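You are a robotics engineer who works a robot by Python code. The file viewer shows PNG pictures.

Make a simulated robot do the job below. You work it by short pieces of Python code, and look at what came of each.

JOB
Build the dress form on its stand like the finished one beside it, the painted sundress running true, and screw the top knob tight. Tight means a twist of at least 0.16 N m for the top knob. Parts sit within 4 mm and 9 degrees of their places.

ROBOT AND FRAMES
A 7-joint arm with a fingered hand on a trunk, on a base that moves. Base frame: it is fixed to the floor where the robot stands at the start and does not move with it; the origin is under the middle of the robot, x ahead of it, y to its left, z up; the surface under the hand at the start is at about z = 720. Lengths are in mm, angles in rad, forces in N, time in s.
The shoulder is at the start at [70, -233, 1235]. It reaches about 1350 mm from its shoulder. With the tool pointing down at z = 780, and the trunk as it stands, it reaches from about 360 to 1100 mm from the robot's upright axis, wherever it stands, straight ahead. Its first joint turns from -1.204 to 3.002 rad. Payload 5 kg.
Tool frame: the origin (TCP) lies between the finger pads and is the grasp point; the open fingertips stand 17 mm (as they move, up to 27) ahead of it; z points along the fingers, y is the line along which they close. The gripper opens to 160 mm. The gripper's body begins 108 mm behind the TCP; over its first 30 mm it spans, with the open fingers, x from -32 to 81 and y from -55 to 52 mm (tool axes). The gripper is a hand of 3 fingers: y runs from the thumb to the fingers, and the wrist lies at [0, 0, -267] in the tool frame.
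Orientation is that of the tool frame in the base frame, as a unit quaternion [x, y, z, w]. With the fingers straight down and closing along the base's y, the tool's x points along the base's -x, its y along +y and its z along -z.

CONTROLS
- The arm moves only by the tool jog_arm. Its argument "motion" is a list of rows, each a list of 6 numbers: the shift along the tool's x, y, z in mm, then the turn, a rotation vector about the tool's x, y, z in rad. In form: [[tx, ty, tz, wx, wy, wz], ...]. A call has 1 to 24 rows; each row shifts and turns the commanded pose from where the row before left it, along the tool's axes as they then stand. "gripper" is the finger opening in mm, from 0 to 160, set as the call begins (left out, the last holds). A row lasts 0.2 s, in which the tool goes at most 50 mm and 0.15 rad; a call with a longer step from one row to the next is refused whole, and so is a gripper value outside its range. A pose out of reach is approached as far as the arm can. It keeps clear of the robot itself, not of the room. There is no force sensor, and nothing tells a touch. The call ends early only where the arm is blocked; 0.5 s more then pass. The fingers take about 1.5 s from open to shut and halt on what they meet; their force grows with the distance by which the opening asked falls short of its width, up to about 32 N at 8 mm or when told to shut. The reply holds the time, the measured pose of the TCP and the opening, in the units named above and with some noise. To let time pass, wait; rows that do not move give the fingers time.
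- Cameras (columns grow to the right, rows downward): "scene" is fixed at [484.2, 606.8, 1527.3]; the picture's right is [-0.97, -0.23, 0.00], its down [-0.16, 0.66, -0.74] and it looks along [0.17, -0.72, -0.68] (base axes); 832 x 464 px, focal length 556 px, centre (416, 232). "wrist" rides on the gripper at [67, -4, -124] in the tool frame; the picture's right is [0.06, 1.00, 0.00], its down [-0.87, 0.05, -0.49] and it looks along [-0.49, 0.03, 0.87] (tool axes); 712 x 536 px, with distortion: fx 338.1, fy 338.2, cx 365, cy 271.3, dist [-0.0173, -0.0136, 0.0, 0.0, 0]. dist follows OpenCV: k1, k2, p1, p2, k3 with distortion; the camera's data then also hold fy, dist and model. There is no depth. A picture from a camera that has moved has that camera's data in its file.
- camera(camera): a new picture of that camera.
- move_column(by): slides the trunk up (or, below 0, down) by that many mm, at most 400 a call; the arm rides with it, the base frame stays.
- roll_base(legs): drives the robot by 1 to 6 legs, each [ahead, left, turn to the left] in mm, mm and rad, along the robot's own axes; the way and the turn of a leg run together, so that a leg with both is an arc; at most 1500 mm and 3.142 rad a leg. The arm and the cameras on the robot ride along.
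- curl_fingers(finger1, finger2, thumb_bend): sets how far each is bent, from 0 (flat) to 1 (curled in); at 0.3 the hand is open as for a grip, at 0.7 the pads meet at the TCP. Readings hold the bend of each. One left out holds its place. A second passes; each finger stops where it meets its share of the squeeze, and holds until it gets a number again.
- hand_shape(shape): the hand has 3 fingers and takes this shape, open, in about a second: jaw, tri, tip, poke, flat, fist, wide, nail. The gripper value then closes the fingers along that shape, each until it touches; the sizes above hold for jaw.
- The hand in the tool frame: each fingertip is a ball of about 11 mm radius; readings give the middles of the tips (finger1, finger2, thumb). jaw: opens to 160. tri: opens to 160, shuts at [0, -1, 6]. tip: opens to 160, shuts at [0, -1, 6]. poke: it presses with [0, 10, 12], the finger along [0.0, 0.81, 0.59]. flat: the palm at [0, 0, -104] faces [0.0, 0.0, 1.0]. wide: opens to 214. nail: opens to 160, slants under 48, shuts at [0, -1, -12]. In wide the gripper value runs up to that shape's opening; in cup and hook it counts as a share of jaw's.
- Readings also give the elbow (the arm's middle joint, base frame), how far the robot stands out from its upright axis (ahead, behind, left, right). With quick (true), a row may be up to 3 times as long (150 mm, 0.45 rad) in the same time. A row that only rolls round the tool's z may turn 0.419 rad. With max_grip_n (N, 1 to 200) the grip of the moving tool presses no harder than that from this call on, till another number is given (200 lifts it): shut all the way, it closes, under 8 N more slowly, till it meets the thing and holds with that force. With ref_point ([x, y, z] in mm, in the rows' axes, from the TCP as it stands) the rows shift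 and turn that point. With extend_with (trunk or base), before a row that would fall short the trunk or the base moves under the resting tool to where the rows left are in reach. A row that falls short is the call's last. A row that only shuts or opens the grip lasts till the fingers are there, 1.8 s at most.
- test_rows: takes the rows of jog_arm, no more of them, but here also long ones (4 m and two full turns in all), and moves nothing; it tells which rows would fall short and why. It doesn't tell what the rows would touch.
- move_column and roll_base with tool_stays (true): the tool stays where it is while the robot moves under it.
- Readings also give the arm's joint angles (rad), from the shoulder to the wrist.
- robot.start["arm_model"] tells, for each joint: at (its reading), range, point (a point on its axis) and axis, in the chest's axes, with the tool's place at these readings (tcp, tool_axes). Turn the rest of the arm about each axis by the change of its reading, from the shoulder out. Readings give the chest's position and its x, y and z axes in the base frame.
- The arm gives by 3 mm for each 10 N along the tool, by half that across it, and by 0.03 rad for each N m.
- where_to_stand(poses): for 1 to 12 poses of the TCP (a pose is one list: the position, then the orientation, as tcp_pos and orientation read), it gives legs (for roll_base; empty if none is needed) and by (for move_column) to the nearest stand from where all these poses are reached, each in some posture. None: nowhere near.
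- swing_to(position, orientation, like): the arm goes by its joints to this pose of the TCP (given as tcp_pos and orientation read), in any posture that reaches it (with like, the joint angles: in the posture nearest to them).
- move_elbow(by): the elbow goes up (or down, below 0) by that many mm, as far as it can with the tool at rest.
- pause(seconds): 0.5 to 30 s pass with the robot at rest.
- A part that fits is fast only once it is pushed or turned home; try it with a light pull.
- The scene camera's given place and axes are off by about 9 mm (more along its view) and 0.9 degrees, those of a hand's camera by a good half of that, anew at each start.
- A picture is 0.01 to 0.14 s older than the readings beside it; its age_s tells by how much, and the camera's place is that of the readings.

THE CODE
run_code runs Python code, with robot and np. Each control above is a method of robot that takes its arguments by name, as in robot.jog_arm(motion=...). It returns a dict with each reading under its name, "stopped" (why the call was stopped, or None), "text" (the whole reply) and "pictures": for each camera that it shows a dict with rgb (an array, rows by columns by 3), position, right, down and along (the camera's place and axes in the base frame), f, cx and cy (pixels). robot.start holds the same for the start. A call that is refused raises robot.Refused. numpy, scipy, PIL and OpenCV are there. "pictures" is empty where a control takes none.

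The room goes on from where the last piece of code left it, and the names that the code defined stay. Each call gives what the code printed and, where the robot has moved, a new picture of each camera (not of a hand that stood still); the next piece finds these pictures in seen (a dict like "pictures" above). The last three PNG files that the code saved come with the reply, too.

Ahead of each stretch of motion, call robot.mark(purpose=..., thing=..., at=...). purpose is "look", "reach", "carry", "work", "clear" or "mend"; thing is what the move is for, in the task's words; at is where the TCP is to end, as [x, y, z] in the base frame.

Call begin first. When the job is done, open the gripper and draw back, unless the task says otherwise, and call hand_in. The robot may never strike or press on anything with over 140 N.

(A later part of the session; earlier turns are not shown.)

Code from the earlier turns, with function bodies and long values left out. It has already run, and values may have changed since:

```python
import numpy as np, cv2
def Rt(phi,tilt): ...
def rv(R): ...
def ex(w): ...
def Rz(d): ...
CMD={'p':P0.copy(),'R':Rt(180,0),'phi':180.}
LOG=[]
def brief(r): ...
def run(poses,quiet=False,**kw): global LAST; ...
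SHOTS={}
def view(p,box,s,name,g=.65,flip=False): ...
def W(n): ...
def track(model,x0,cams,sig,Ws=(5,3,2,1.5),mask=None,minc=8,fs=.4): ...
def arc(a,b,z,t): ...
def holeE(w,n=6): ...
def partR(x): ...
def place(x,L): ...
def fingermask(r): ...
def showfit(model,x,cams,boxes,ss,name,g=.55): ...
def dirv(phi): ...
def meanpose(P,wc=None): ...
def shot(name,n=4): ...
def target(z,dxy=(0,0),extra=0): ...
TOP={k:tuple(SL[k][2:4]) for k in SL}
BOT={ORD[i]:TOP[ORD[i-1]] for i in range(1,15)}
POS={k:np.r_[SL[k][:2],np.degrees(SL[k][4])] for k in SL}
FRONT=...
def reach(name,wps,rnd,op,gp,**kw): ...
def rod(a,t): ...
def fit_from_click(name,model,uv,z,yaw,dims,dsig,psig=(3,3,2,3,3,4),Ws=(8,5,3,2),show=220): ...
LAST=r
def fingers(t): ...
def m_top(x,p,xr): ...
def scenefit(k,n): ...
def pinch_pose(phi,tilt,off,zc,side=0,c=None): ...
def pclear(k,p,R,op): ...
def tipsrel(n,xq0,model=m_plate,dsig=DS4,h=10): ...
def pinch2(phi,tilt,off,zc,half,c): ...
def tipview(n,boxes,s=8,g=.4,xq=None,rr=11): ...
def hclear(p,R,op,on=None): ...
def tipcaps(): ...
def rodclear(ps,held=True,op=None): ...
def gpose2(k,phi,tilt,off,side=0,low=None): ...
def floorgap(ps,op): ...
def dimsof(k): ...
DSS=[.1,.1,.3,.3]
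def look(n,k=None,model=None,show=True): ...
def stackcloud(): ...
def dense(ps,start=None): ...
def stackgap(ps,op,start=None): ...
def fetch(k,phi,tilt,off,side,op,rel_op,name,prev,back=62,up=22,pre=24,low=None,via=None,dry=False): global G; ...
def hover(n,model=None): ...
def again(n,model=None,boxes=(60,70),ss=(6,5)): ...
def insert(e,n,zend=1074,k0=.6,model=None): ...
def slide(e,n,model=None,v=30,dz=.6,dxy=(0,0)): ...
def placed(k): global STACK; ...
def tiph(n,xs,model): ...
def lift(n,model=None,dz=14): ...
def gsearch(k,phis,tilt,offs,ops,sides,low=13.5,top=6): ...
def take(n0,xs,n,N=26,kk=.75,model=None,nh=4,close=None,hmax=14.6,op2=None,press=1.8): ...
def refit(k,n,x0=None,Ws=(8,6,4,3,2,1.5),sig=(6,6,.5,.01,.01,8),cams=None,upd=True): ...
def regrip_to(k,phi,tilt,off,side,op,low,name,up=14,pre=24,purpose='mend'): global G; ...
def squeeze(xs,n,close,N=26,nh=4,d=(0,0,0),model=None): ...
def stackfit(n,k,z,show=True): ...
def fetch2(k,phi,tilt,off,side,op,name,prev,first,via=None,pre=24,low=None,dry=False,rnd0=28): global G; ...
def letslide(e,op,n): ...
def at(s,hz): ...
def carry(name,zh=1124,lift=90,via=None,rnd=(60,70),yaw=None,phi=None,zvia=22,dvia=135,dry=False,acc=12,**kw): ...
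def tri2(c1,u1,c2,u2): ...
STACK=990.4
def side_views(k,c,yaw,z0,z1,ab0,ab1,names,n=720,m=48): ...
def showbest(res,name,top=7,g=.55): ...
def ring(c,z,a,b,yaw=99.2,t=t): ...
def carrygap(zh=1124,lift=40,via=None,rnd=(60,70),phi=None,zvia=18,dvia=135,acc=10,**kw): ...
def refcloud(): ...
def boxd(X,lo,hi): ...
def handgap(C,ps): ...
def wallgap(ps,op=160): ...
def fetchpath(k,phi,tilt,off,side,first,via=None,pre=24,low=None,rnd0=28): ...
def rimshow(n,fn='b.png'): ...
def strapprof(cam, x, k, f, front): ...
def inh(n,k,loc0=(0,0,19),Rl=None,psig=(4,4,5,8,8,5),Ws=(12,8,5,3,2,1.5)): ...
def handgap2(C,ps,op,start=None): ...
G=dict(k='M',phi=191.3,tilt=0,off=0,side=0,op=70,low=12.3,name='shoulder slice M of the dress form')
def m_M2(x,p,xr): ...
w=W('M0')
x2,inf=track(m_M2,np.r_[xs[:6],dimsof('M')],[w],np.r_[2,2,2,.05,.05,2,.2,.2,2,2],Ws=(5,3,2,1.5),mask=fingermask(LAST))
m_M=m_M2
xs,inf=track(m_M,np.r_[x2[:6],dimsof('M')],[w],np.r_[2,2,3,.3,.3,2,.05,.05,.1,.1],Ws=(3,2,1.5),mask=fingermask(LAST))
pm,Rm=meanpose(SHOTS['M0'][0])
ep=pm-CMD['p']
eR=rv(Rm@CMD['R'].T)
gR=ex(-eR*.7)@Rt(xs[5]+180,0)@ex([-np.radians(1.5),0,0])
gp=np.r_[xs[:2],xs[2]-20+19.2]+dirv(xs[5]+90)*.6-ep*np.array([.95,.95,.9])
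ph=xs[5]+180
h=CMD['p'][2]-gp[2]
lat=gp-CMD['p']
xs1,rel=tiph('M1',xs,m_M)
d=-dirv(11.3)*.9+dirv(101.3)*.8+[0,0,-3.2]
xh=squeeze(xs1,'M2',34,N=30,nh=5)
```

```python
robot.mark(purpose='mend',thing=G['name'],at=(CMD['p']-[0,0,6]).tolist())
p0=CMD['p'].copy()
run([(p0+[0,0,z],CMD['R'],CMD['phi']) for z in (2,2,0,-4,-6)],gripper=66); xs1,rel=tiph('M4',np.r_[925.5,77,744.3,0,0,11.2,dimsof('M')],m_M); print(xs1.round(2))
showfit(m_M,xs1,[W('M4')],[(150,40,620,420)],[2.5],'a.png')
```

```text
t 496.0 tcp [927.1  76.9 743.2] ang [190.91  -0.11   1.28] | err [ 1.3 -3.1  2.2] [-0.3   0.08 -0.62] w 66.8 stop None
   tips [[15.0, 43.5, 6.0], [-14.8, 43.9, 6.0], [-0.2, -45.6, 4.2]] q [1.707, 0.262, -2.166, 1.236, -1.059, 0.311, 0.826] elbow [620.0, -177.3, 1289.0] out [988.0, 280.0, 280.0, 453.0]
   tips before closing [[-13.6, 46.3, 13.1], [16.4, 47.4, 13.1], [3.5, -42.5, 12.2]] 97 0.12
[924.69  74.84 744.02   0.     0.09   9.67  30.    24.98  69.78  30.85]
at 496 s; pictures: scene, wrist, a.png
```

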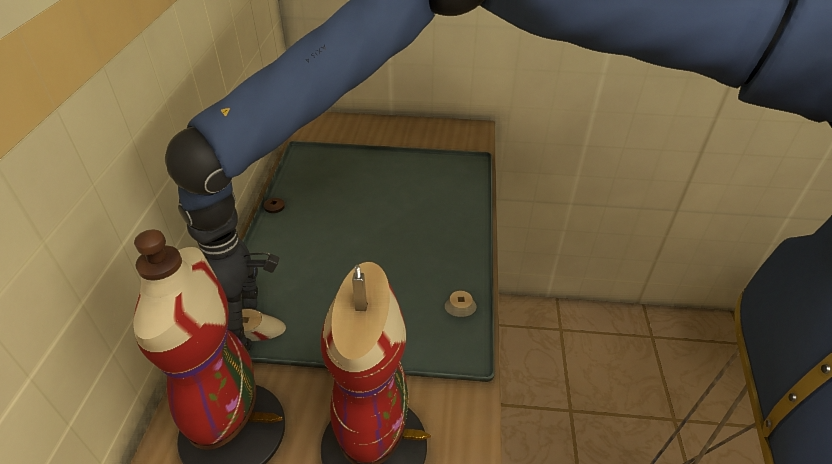

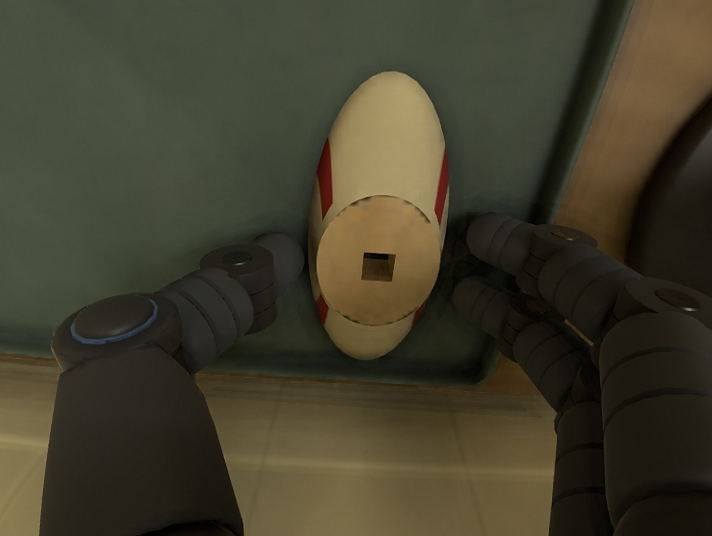

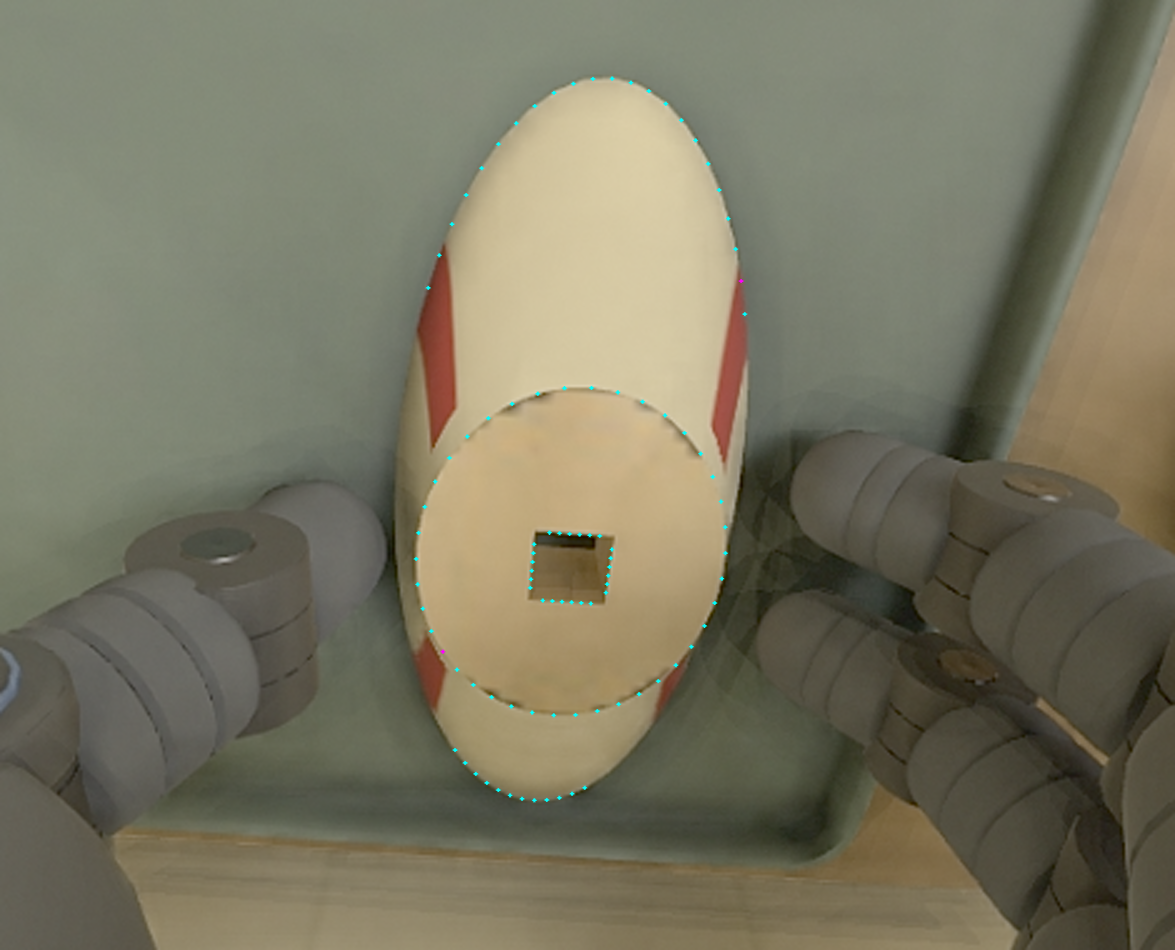

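```python
POS['M']=xs1[[0,1,5]].copy(); FRONT['M']=POS['M'][2]-90
d=-dirv(9.7)*2.4-dirv(99.7)*1.6+[0,0,-.5]
run([(CMD['p']+d,Rz(-1.3)@CMD['R'],CMD['phi']-1.3)],quiet=True)
xh=squeeze(xs1,'M5',0,N=4,nh=4)
held=lift('M6',dz=7); _=tipsrel('M6',xh,m_M,DSS,20); brief(LAST)
```

```text
t 498.8 tcp [923.3  71.2 742.9] ang [189.87  -0.15   0.93] | err [-0.4 -6.8  2.4] [-0.64  0.07 -0.36] w 51.3 stop None
   tips [[15.0, 33.0, 5.9], [-14.7, 32.9, 6.8], [-0.3, -39.7, 4.9]] q [1.707, 0.267, -2.164, 1.244, -1.065, 0.302, 0.843] elbow [616.9, -180.0, 1287.8] out [985.0, 280.0, 280.0, 456.0]
   in hand [-0.55 -2.76 17.85] world tilt/yaw [0.1 0.1 9.1]  n 98 med 0.12
M5 [924.3   72.64 744.04   0.07   0.08   9.06] 98 0.12 tcp rel [-0.48  2.45 17.72] ang [180.89  -0.05   1.02] tips [[-16.0, 35.3, 12.4], [13.7, 35.7, 11.5], [0.4, -37.1, 12.1]]
   wanted yaw 279.2 279.2
   in hand [-0.83 -1.89 23.95] world tilt/yaw [-0.2  0.1  9.2] moved [-0.27  0.88  6.1 ] [ 0.5  0.1 -0.1] n 94 med 0.11
   held: False w 47.7 top z 744.4
M6 [924.31  75.14 744.79  -0.17   0.07   9.15] 94 0.11 tcp rel [-0.64  1.29 23.6 ] ang [180.78   0.     1.5 ] tips [[-16.7, 33.1, 18.6], [14.2, 33.0, 18.2], [-0.9, -35.2, 17.6]]
t 499.9 tcp [923.6  74.1 748.7] ang [189.87  -0.02   1.15] | err [-0.1 -3.9  1.2] [-0.4  -0.03 -0.36] w 47.7 stop None
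   tips [[15.6, 31.9, 5.8], [-15.3, 31.4, 6.2], [0.8, -36.6, 5.0]] q [1.712, 0.271, -2.157, 1.251, -1.068, 0.305, 0.845] elbow [616.2, -182.7, 1292.0] out [985.0, 280.0, 280.0, 458.0]
at 500 s; pictures: scene, wrist, a.png
```

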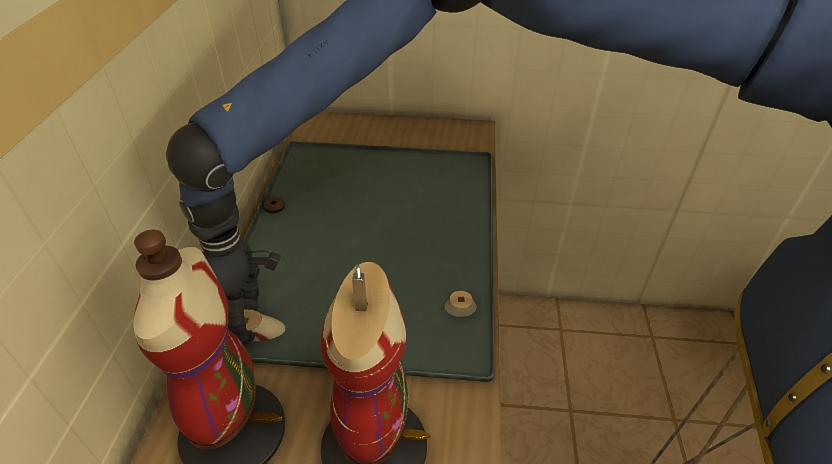

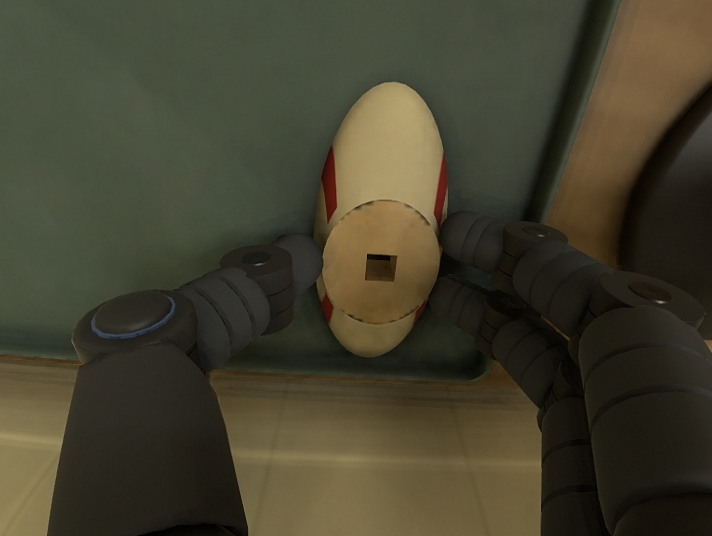

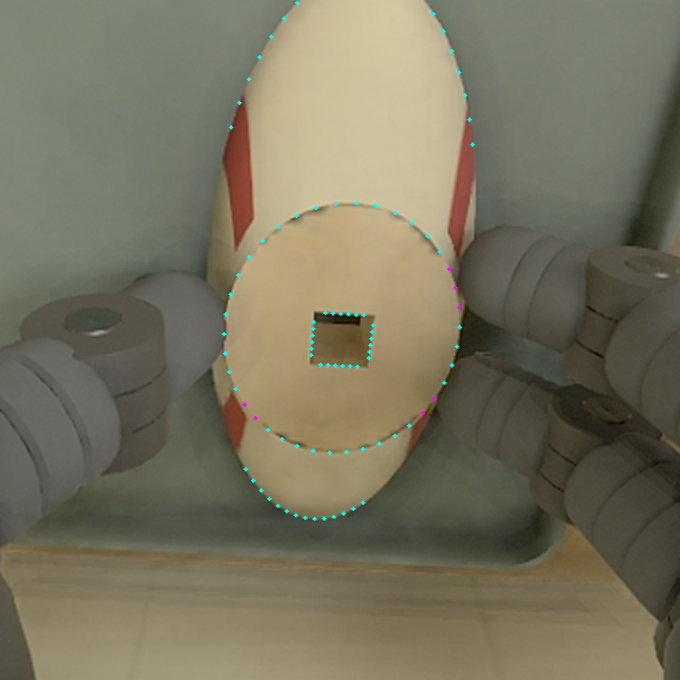

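```python
p0=CMD['p'].copy(); u=dirv(279)
robot.mark(purpose='mend',thing=G['name'],at=(p0+u*32).tolist())
run([(p0+u*a+[0,0,-min(1.5,a*.3)],CMD['R'],CMD['phi']) for a in (4,12,21,29,32)],quiet=True)
p1=CMD['p'].copy()
run([(p1+[0,0,z],CMD['R'],CMD['phi']) for z in (1,5,11,14)],gripper=64,quiet=True)
r=robot.hand_shape(shape='nail'); LAST=r; LOG.append(({k:v for k,v in r.items() if k!='pictures'},dict(CMD))); brief(r)
POS['M']=np.r_[np.array([924.3,75.1])+u[:2]*32,9.2]; shot('M7',4)
xs=refit('M','M7',cams=[W('M7')],sig=(6,6,3,.3,.3,8)); showfit(m_M,xs,[W('M7')],[(0,0,712,536)],[1.5],'a.png')
```

```text
t 504.2 tcp [927.5  42.6 760.6] ang [189.87  -0.02   1.15] | err [-1.2 -3.8  0.6] [-0.4  -0.03 -0.36] w 158.7 stop None
   tips [[14.9, 89.0, 7.2], [-15.4, 90.3, 6.7], [-0.3, -89.4, 6.0]] q [1.724, 0.307, -2.168, 1.257, -1.068, 0.312, 0.812] elbow [609.9, -203.7, 1302.0] out [990.0, 280.0, 280.0, 479.0]
M [930.    43.3  744.9   -0.04   0.07   9.22  30.03  25.01  69.79  30.87] moved [ 0.7 -0.2  0. ] 102 0.1
at 504 s; pictures: scene, wrist, a.png
```

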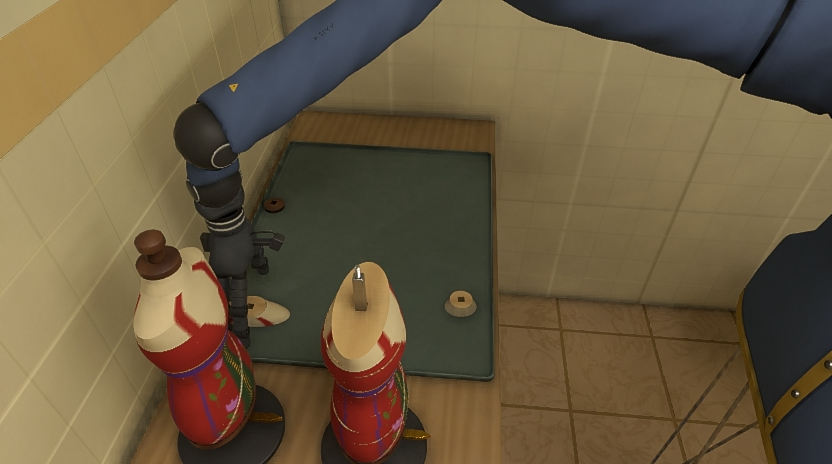

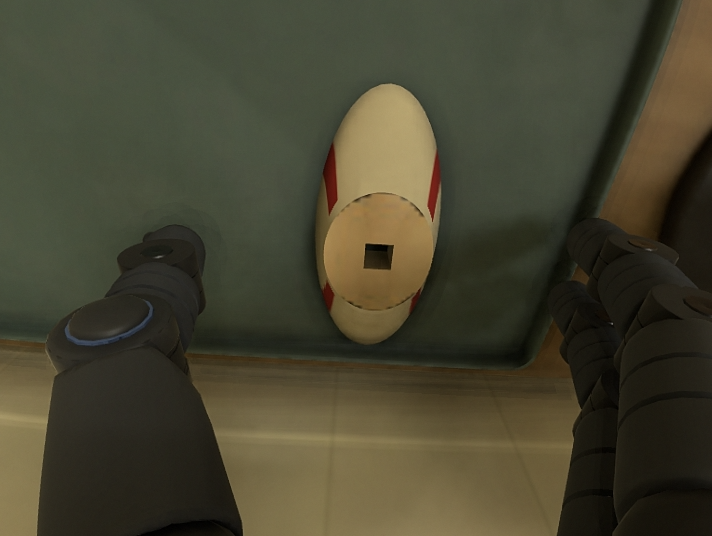

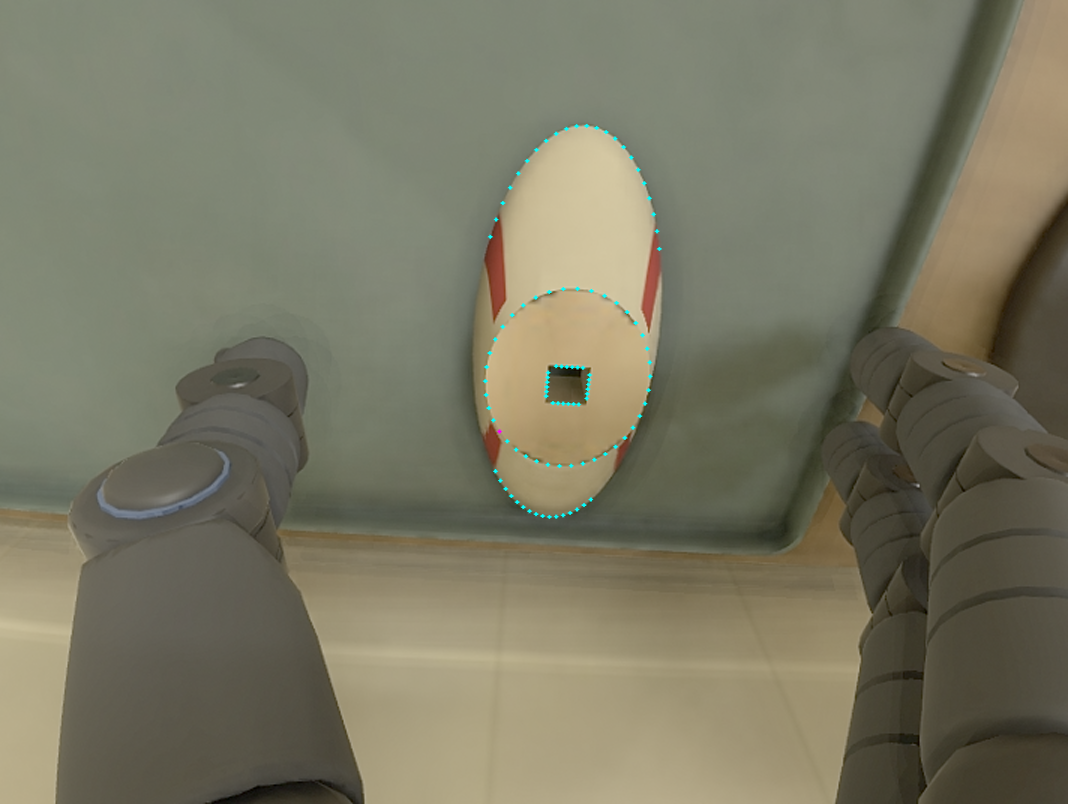

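```python
pm,Rm=meanpose(SHOTS['M7'][0]); ep=pm-CMD['p']; eR=rv(Rm@CMD['R'].T)
gR=ex(-eR*.9)@Rt(xs[5]+180,0); ph=xs[5]+180
gp=np.r_[xs[:2],0]+dirv(xs[5]+90)*.6-ep; gp[2]=CMD['p'][2]-8
robot.mark(purpose='mend',thing=G['name'],at=[gp[0],gp[1],722])
run([(CMD['p']+(gp-CMD['p'])*f,gR,ph) for f in (.3,.6,.85,1,1,1)],gripper=62,max_grip_n=30); shot('M8',3)
xs=refit('M','M8',cams=[W('M8')],sig=(6,6,3,.3,.3,8)); _=tipsrel('M8',xs,m_M,DSS,20); print(LAST['bend'])
view(W('M8'),(170,130,600,400),3.2,'a.png');
```

```text
t 505.9 tcp [928.5  42.  753.5] ang [189.06  -0.11   0.01] | err [-1.8 -3.7  1.5] [-0.18  0.12 -0.39] w 69.6 stop None
   tips [[15.4, 41.0, -0.5], [-15.5, 41.5, 0.3], [0.3, -49.4, 4.3]] q [1.716, 0.297, -2.173, 1.244, -1.075, 0.298, 0.824] elbow [612.5, -197.2, 1294.6] out [990.0, 280.0, 280.0, 473.0]
M [929.87  44.23 744.61  -0.11   0.14   9.24  30.03  25.    69.8   30.92] moved [-0.1  0.9  0. ] 98 0.12
M8 [929.79  44.2  744.78  -0.13   0.14   9.24] 98 0.12 tcp rel [-0.14 -0.45 28.35] ang [179.9    0.1    0.24] tips [[-15.5, 40.6, 29.0], [15.4, 41.0, 28.2], [-0.5, -49.8, 23.8]]
[0.56, 0.56, 0.51]
at 506 s; pictures: scene, wrist, a.png
```

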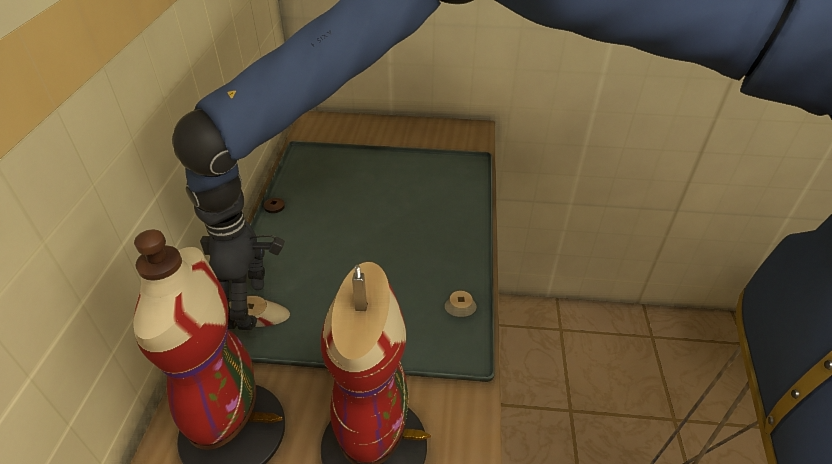

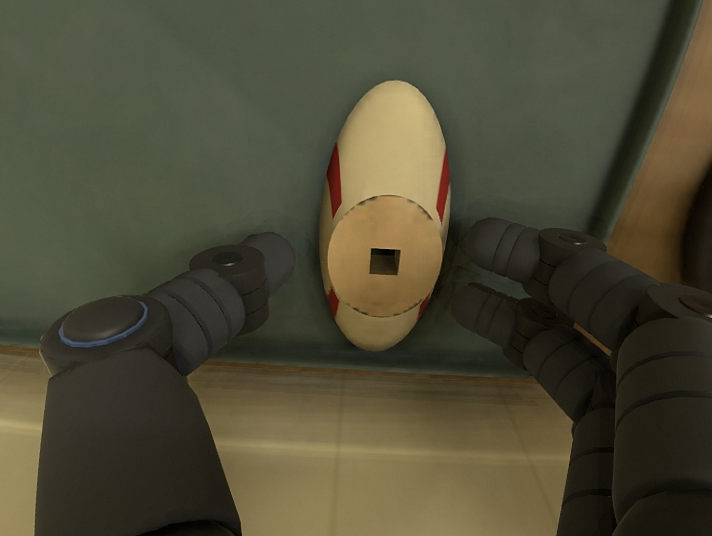

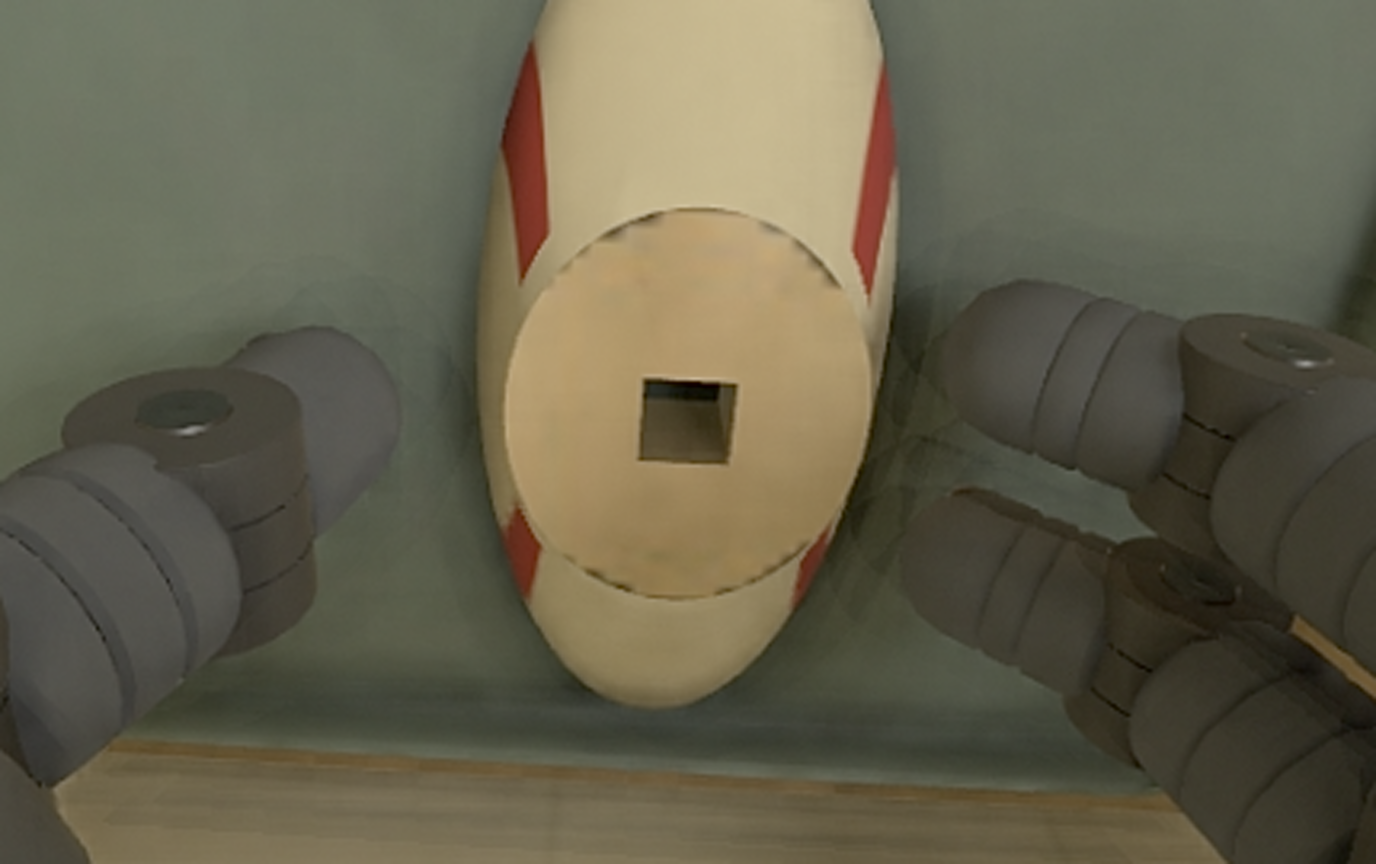

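```python
p0=CMD['p'].copy()
run([(p0-[0,0,z],CMD['R'],CMD['phi']) for z in (1,4,7,10,11)],gripper=53); shot('M9',3)
_=tipsrel('M9',xs,m_M,DSS,20); print(LAST['bend'])
view(W('M9'),(170,130,600,400),3.2,'a.png');
```

```text
t 507.3 tcp [931.2  41.  741.4] ang [188.95  -0.11   0.01] | err [ 0.9 -4.7  0.4] [-0.18  0.12 -0.51] w 53.3 stop None
   tips [[14.7, 37.6, -8.4], [-15.3, 37.2, -8.4], [0.4, -37.2, -9.3]] q [1.702, 0.293, -2.173, 1.234, -1.07, 0.293, 0.82] elbow [614.4, -194.1, 1290.9] out [991.0, 280.0, 280.0, 472.0]
M9 [929.71  43.55 743.93  -0.04   0.06   9.21] 97 0.1 tcp rel [ 0.48 -0.71 17.96] ang [179.89  -0.04   0.18] tips [[-14.1, 36.9, 26.5], [15.9, 36.4, 26.5], [0.0, -37.9, 27.1]]
[0.6, 0.6, 0.43]
at 507 s; pictures: scene, wrist, a.png
```

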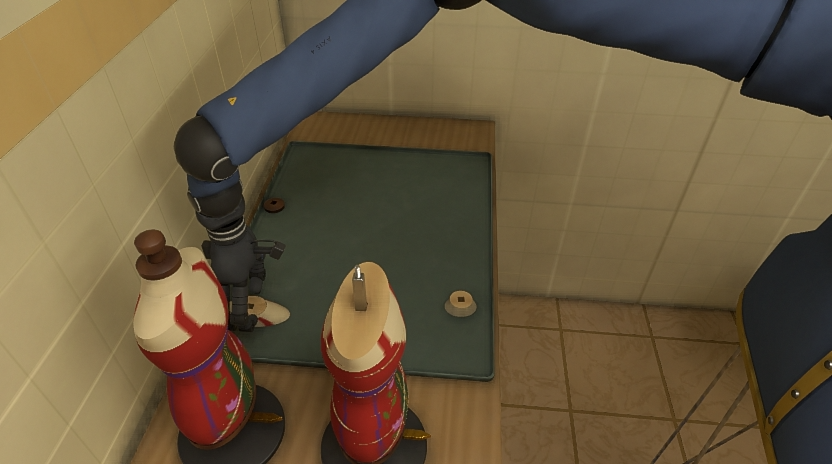

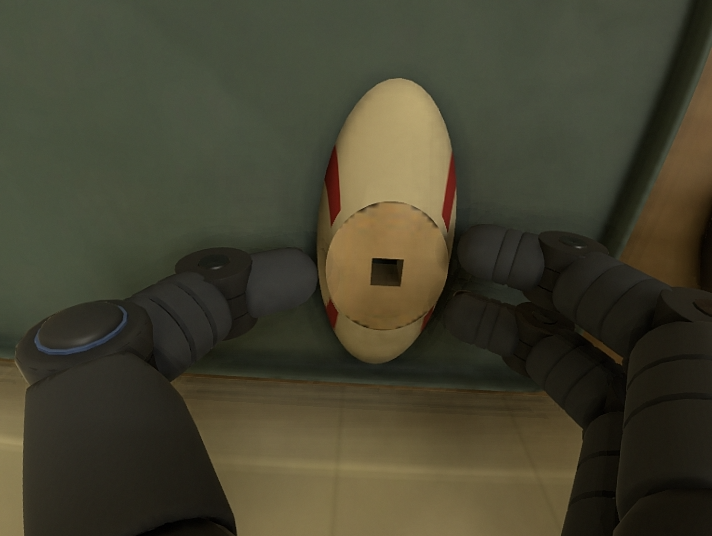

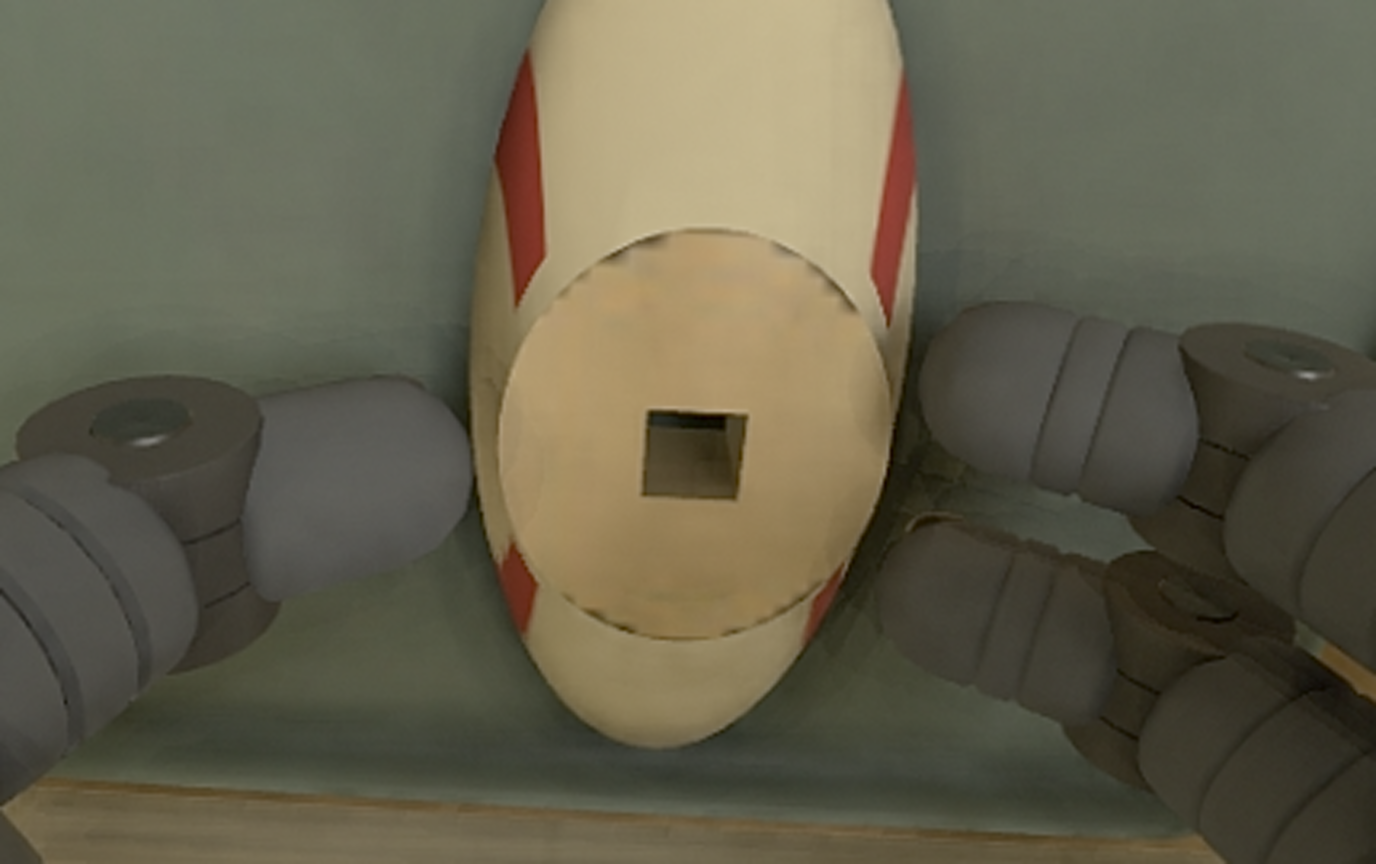

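```python
p0=CMD['p']+dirv(99.2)*.5-dirv(9.2)*.5
run([(p0-[0,0,z],CMD['R'],CMD['phi']) for z in (4,9,14,17.5,19.5)]); shot('M10',3)
x10=tipsrel('M10',xs,m_M,DSS,20); print(LAST['bend'])
view(W('M10'),(170,130,600,400),3.2,'a.png');
```

```text
t 508.8 tcp [929.9  41.9 727.7] ang [189.06   0.     0.  ] | err [ 0.2 -4.2  6.2] [-0.17  0.   -0.39] w 52.5 stop None
   tips [[14.7, 37.6, -8.4], [-15.3, 37.2, -8.4], [-0.1, -38.7, -10.0]] q [1.679, 0.288, -2.173, 1.218, -1.059, 0.283, 0.815] elbow [618.8, -191.6, 1274.9] out [989.0, 280.0, 280.0, 468.0]
M10 [929.61  44.   742.85  -0.1    0.01   9.28] 91 0.1 tcp rel [-0.06  0.12  2.31] ang [179.89   0.04   0.22] tips [[-14.7, 37.7, 10.8], [15.3, 37.3, 10.9], [-0.0, -38.6, 12.2]]
[0.6, 0.6, 0.42]
at 509 s; pictures: scene, wrist, a.png
```

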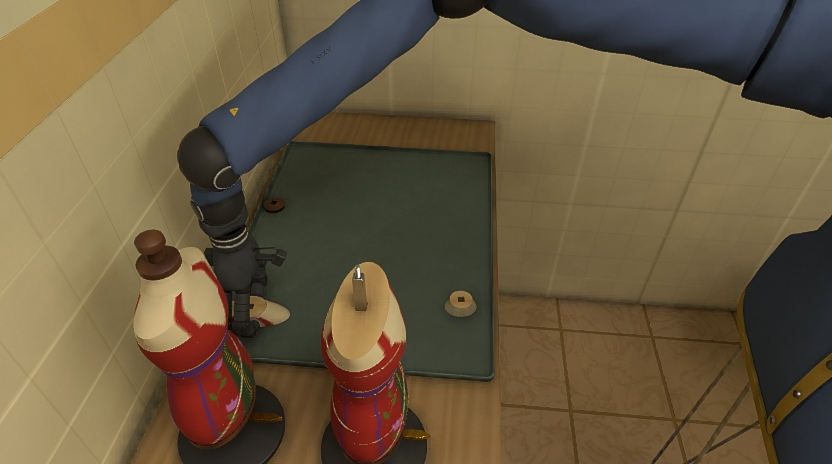

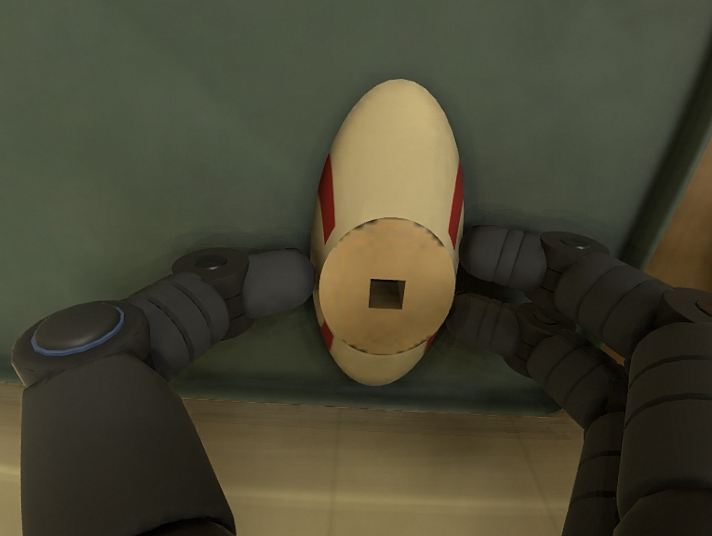

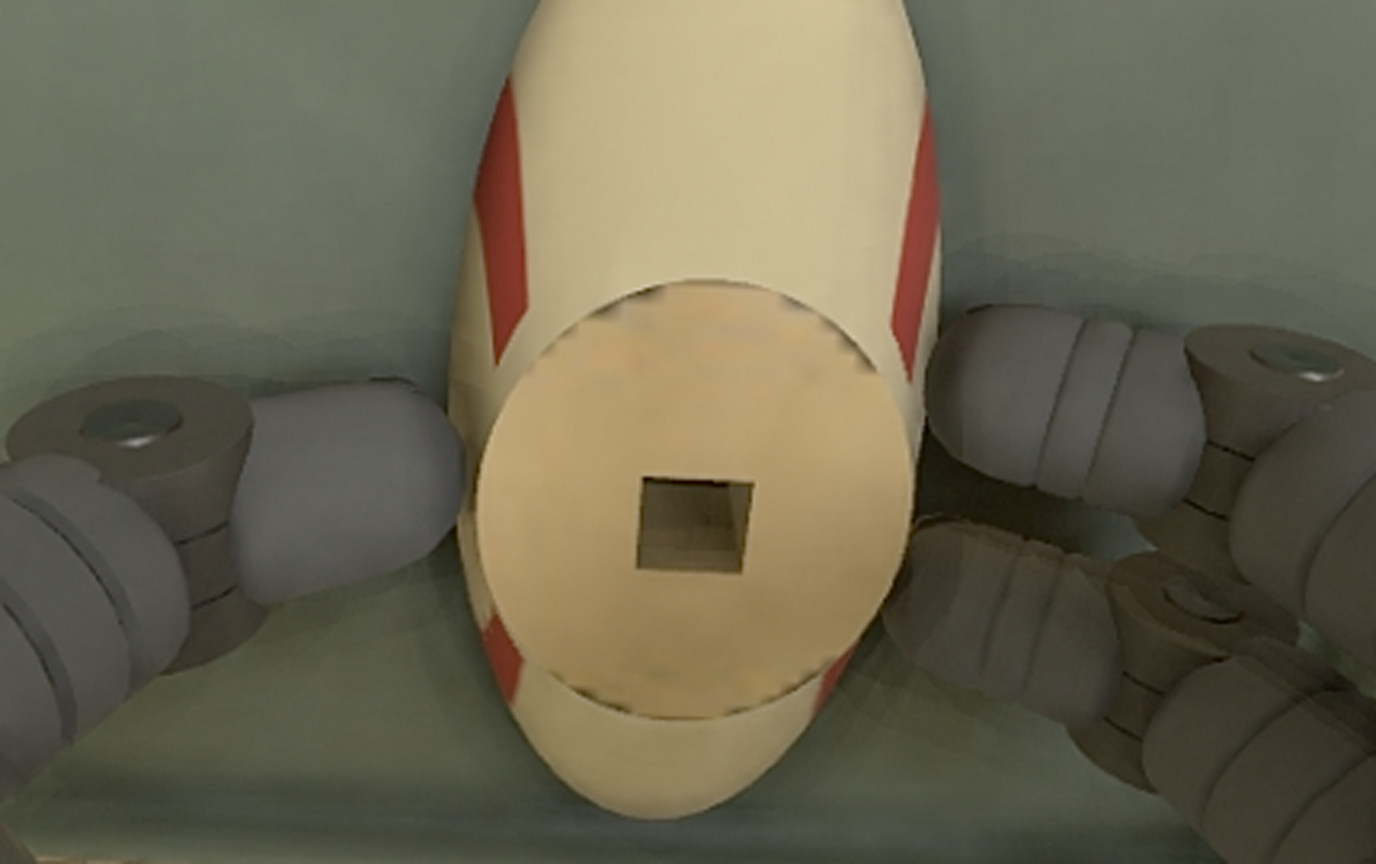

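```python
xh=squeeze(x10,'M11',0,N=20,nh=4,d=np.array([0,0,-1.5])); print(LAST['bend'])
view(W('M11'),(170,130,600,400),3.2,'b.png');
```

```text
t 510.4 tcp [929.1  42.4 726. ] ang [189.06   0.01   0.11] | err [-0.6 -3.7  6. ] [-0.06  0.01 -0.39] w 50.6 stop None
   tips [[14.5, 35.4, -10.5], [-15.6, 35.3, -10.1], [-0.6, -36.7, -11.4]] q [1.677, 0.288, -2.173, 1.216, -1.058, 0.281, 0.813] elbow [616.2, -193.6, 1278.4] out [990.0, 280.0, 280.0, 468.0]
   in hand [ 0.08 -0.38  0.77] world tilt/yaw [-0.2 -0.   9.4]  n 91 med 0.09
M11 [929.64  43.46 742.91  -0.16  -0.02   9.36] 91 0.09 tcp rel [0.15 0.39 0.66] ang [179.84   0.03   0.32] tips [[-14.3, 35.8, 11.4], [15.8, 35.6, 11.0], [0.6, -36.4, 11.9]]
   wanted yaw 279.2 278.8
[0.61, 0.61, 0.46]
at 510 s; pictures: scene, wrist, a.png, b.png
```

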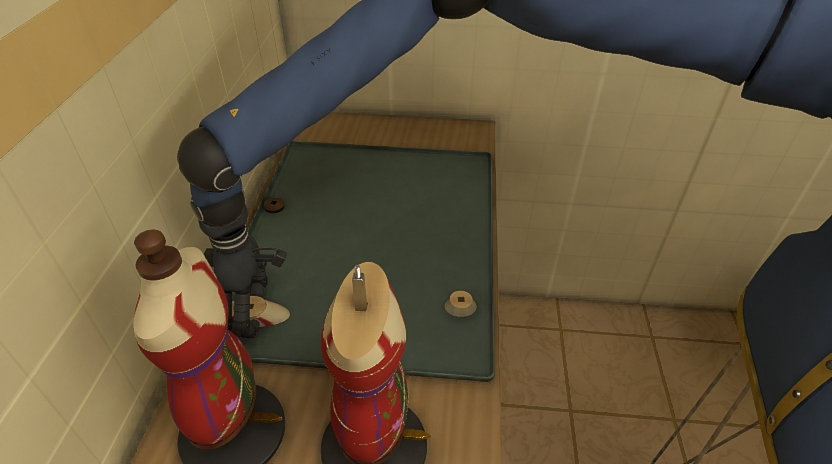

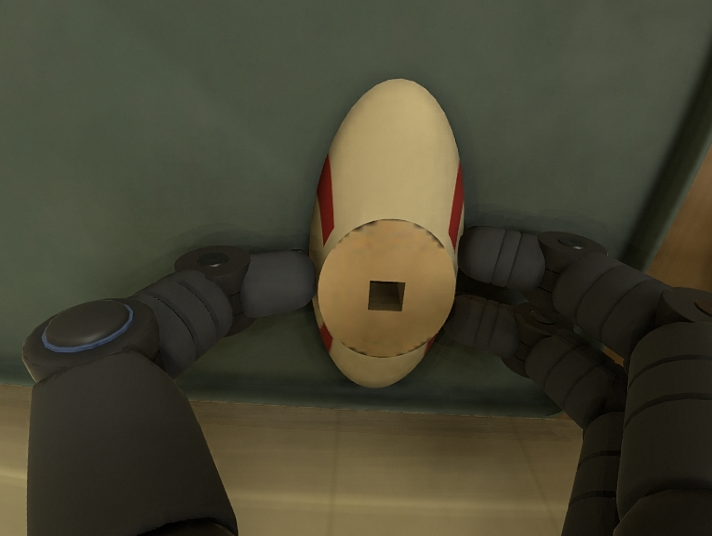

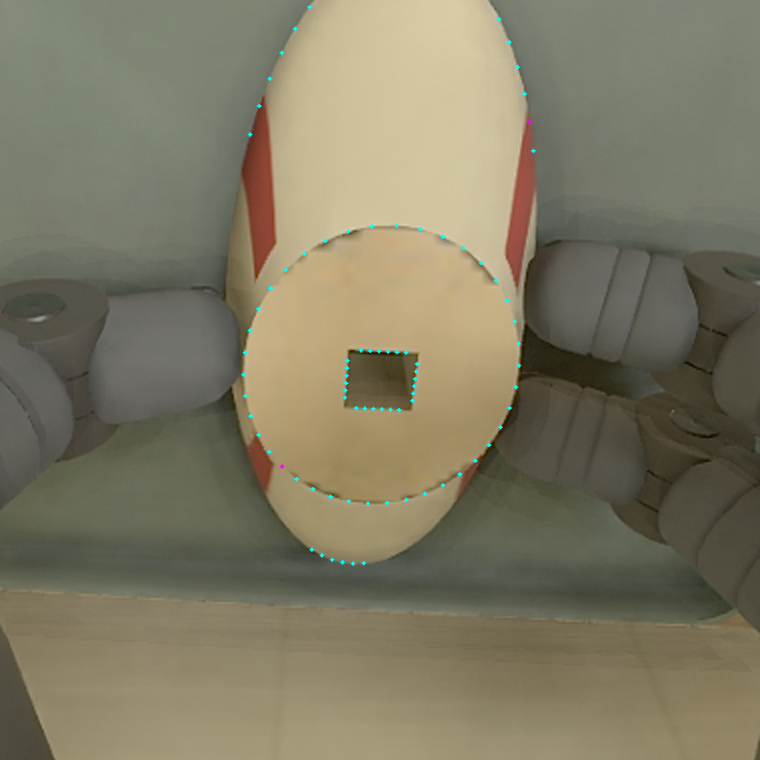

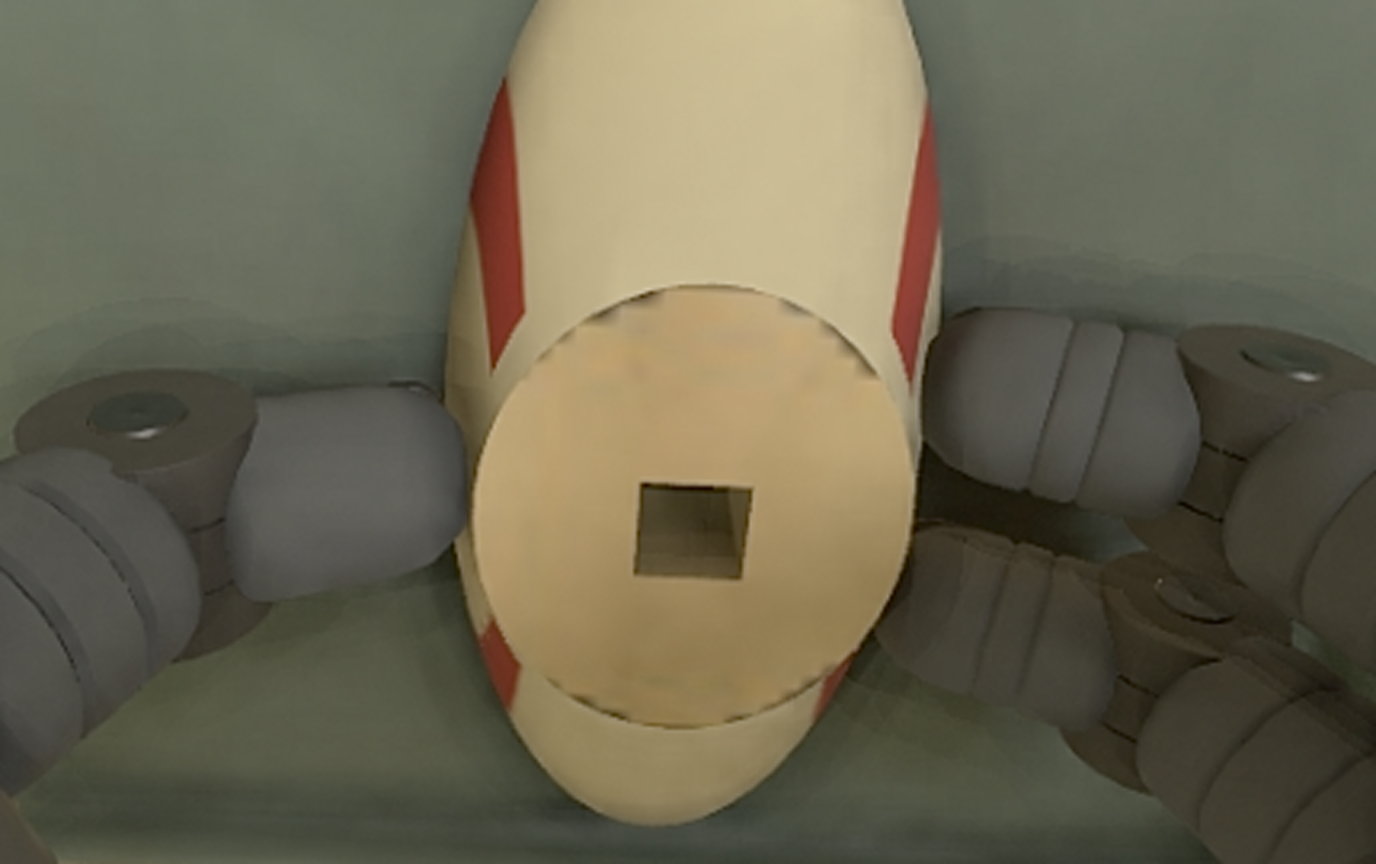

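```python
robot.mark(purpose='carry',thing=G['name'],at=target(STACK)[0].tolist())
p0=CMD['p'].copy(); run([(p0+[0,0,z],CMD['R'],CMD['phi']) for z in (2,5,8,11)]); shot('M12',3)
x0=x10.copy(); x0[2]+=3
x12,inf=track(m_M,x0,[W('M12')],np.r_[3,3,5,4,4,3,DSS],Ws=(14,10,6,4,3,2,1.5),mask=fingermask(LAST)); x12=tipsrel('M12',x12,m_M,DSS,20); print(LAST['bend'])
view(W('M12'),(170,130,600,400),3.2,'b.png');
```

```text
t 511.7 tcp [929.1  42.2 731.7] ang [188.95  -0.11   0.01] | err [-0.6 -3.9  0.7] [-0.18  0.12 -0.51] w 50.8 stop None
   tips [[15.2, 35.2, -8.8], [-15.1, 35.7, -9.5], [0.1, -36.7, -10.0]] q [1.686, 0.291, -2.168, 1.225, -1.066, 0.283, 0.817] elbow [615.2, -195.1, 1280.0] out [990.0, 280.0, 280.0, 471.0]
M12 [929.69  43.59 750.    -0.56   0.13   9.33] 92 0.09 tcp rel [0.16 0.29 1.69] ang [179.81   0.11   0.68] tips [[-14.9, 35.4, 10.9], [15.4, 35.8, 11.6], [-0.1, -36.5, 11.3]]
[0.61, 0.61, 0.46]
at 512 s; pictures: scene, wrist, b.png
```

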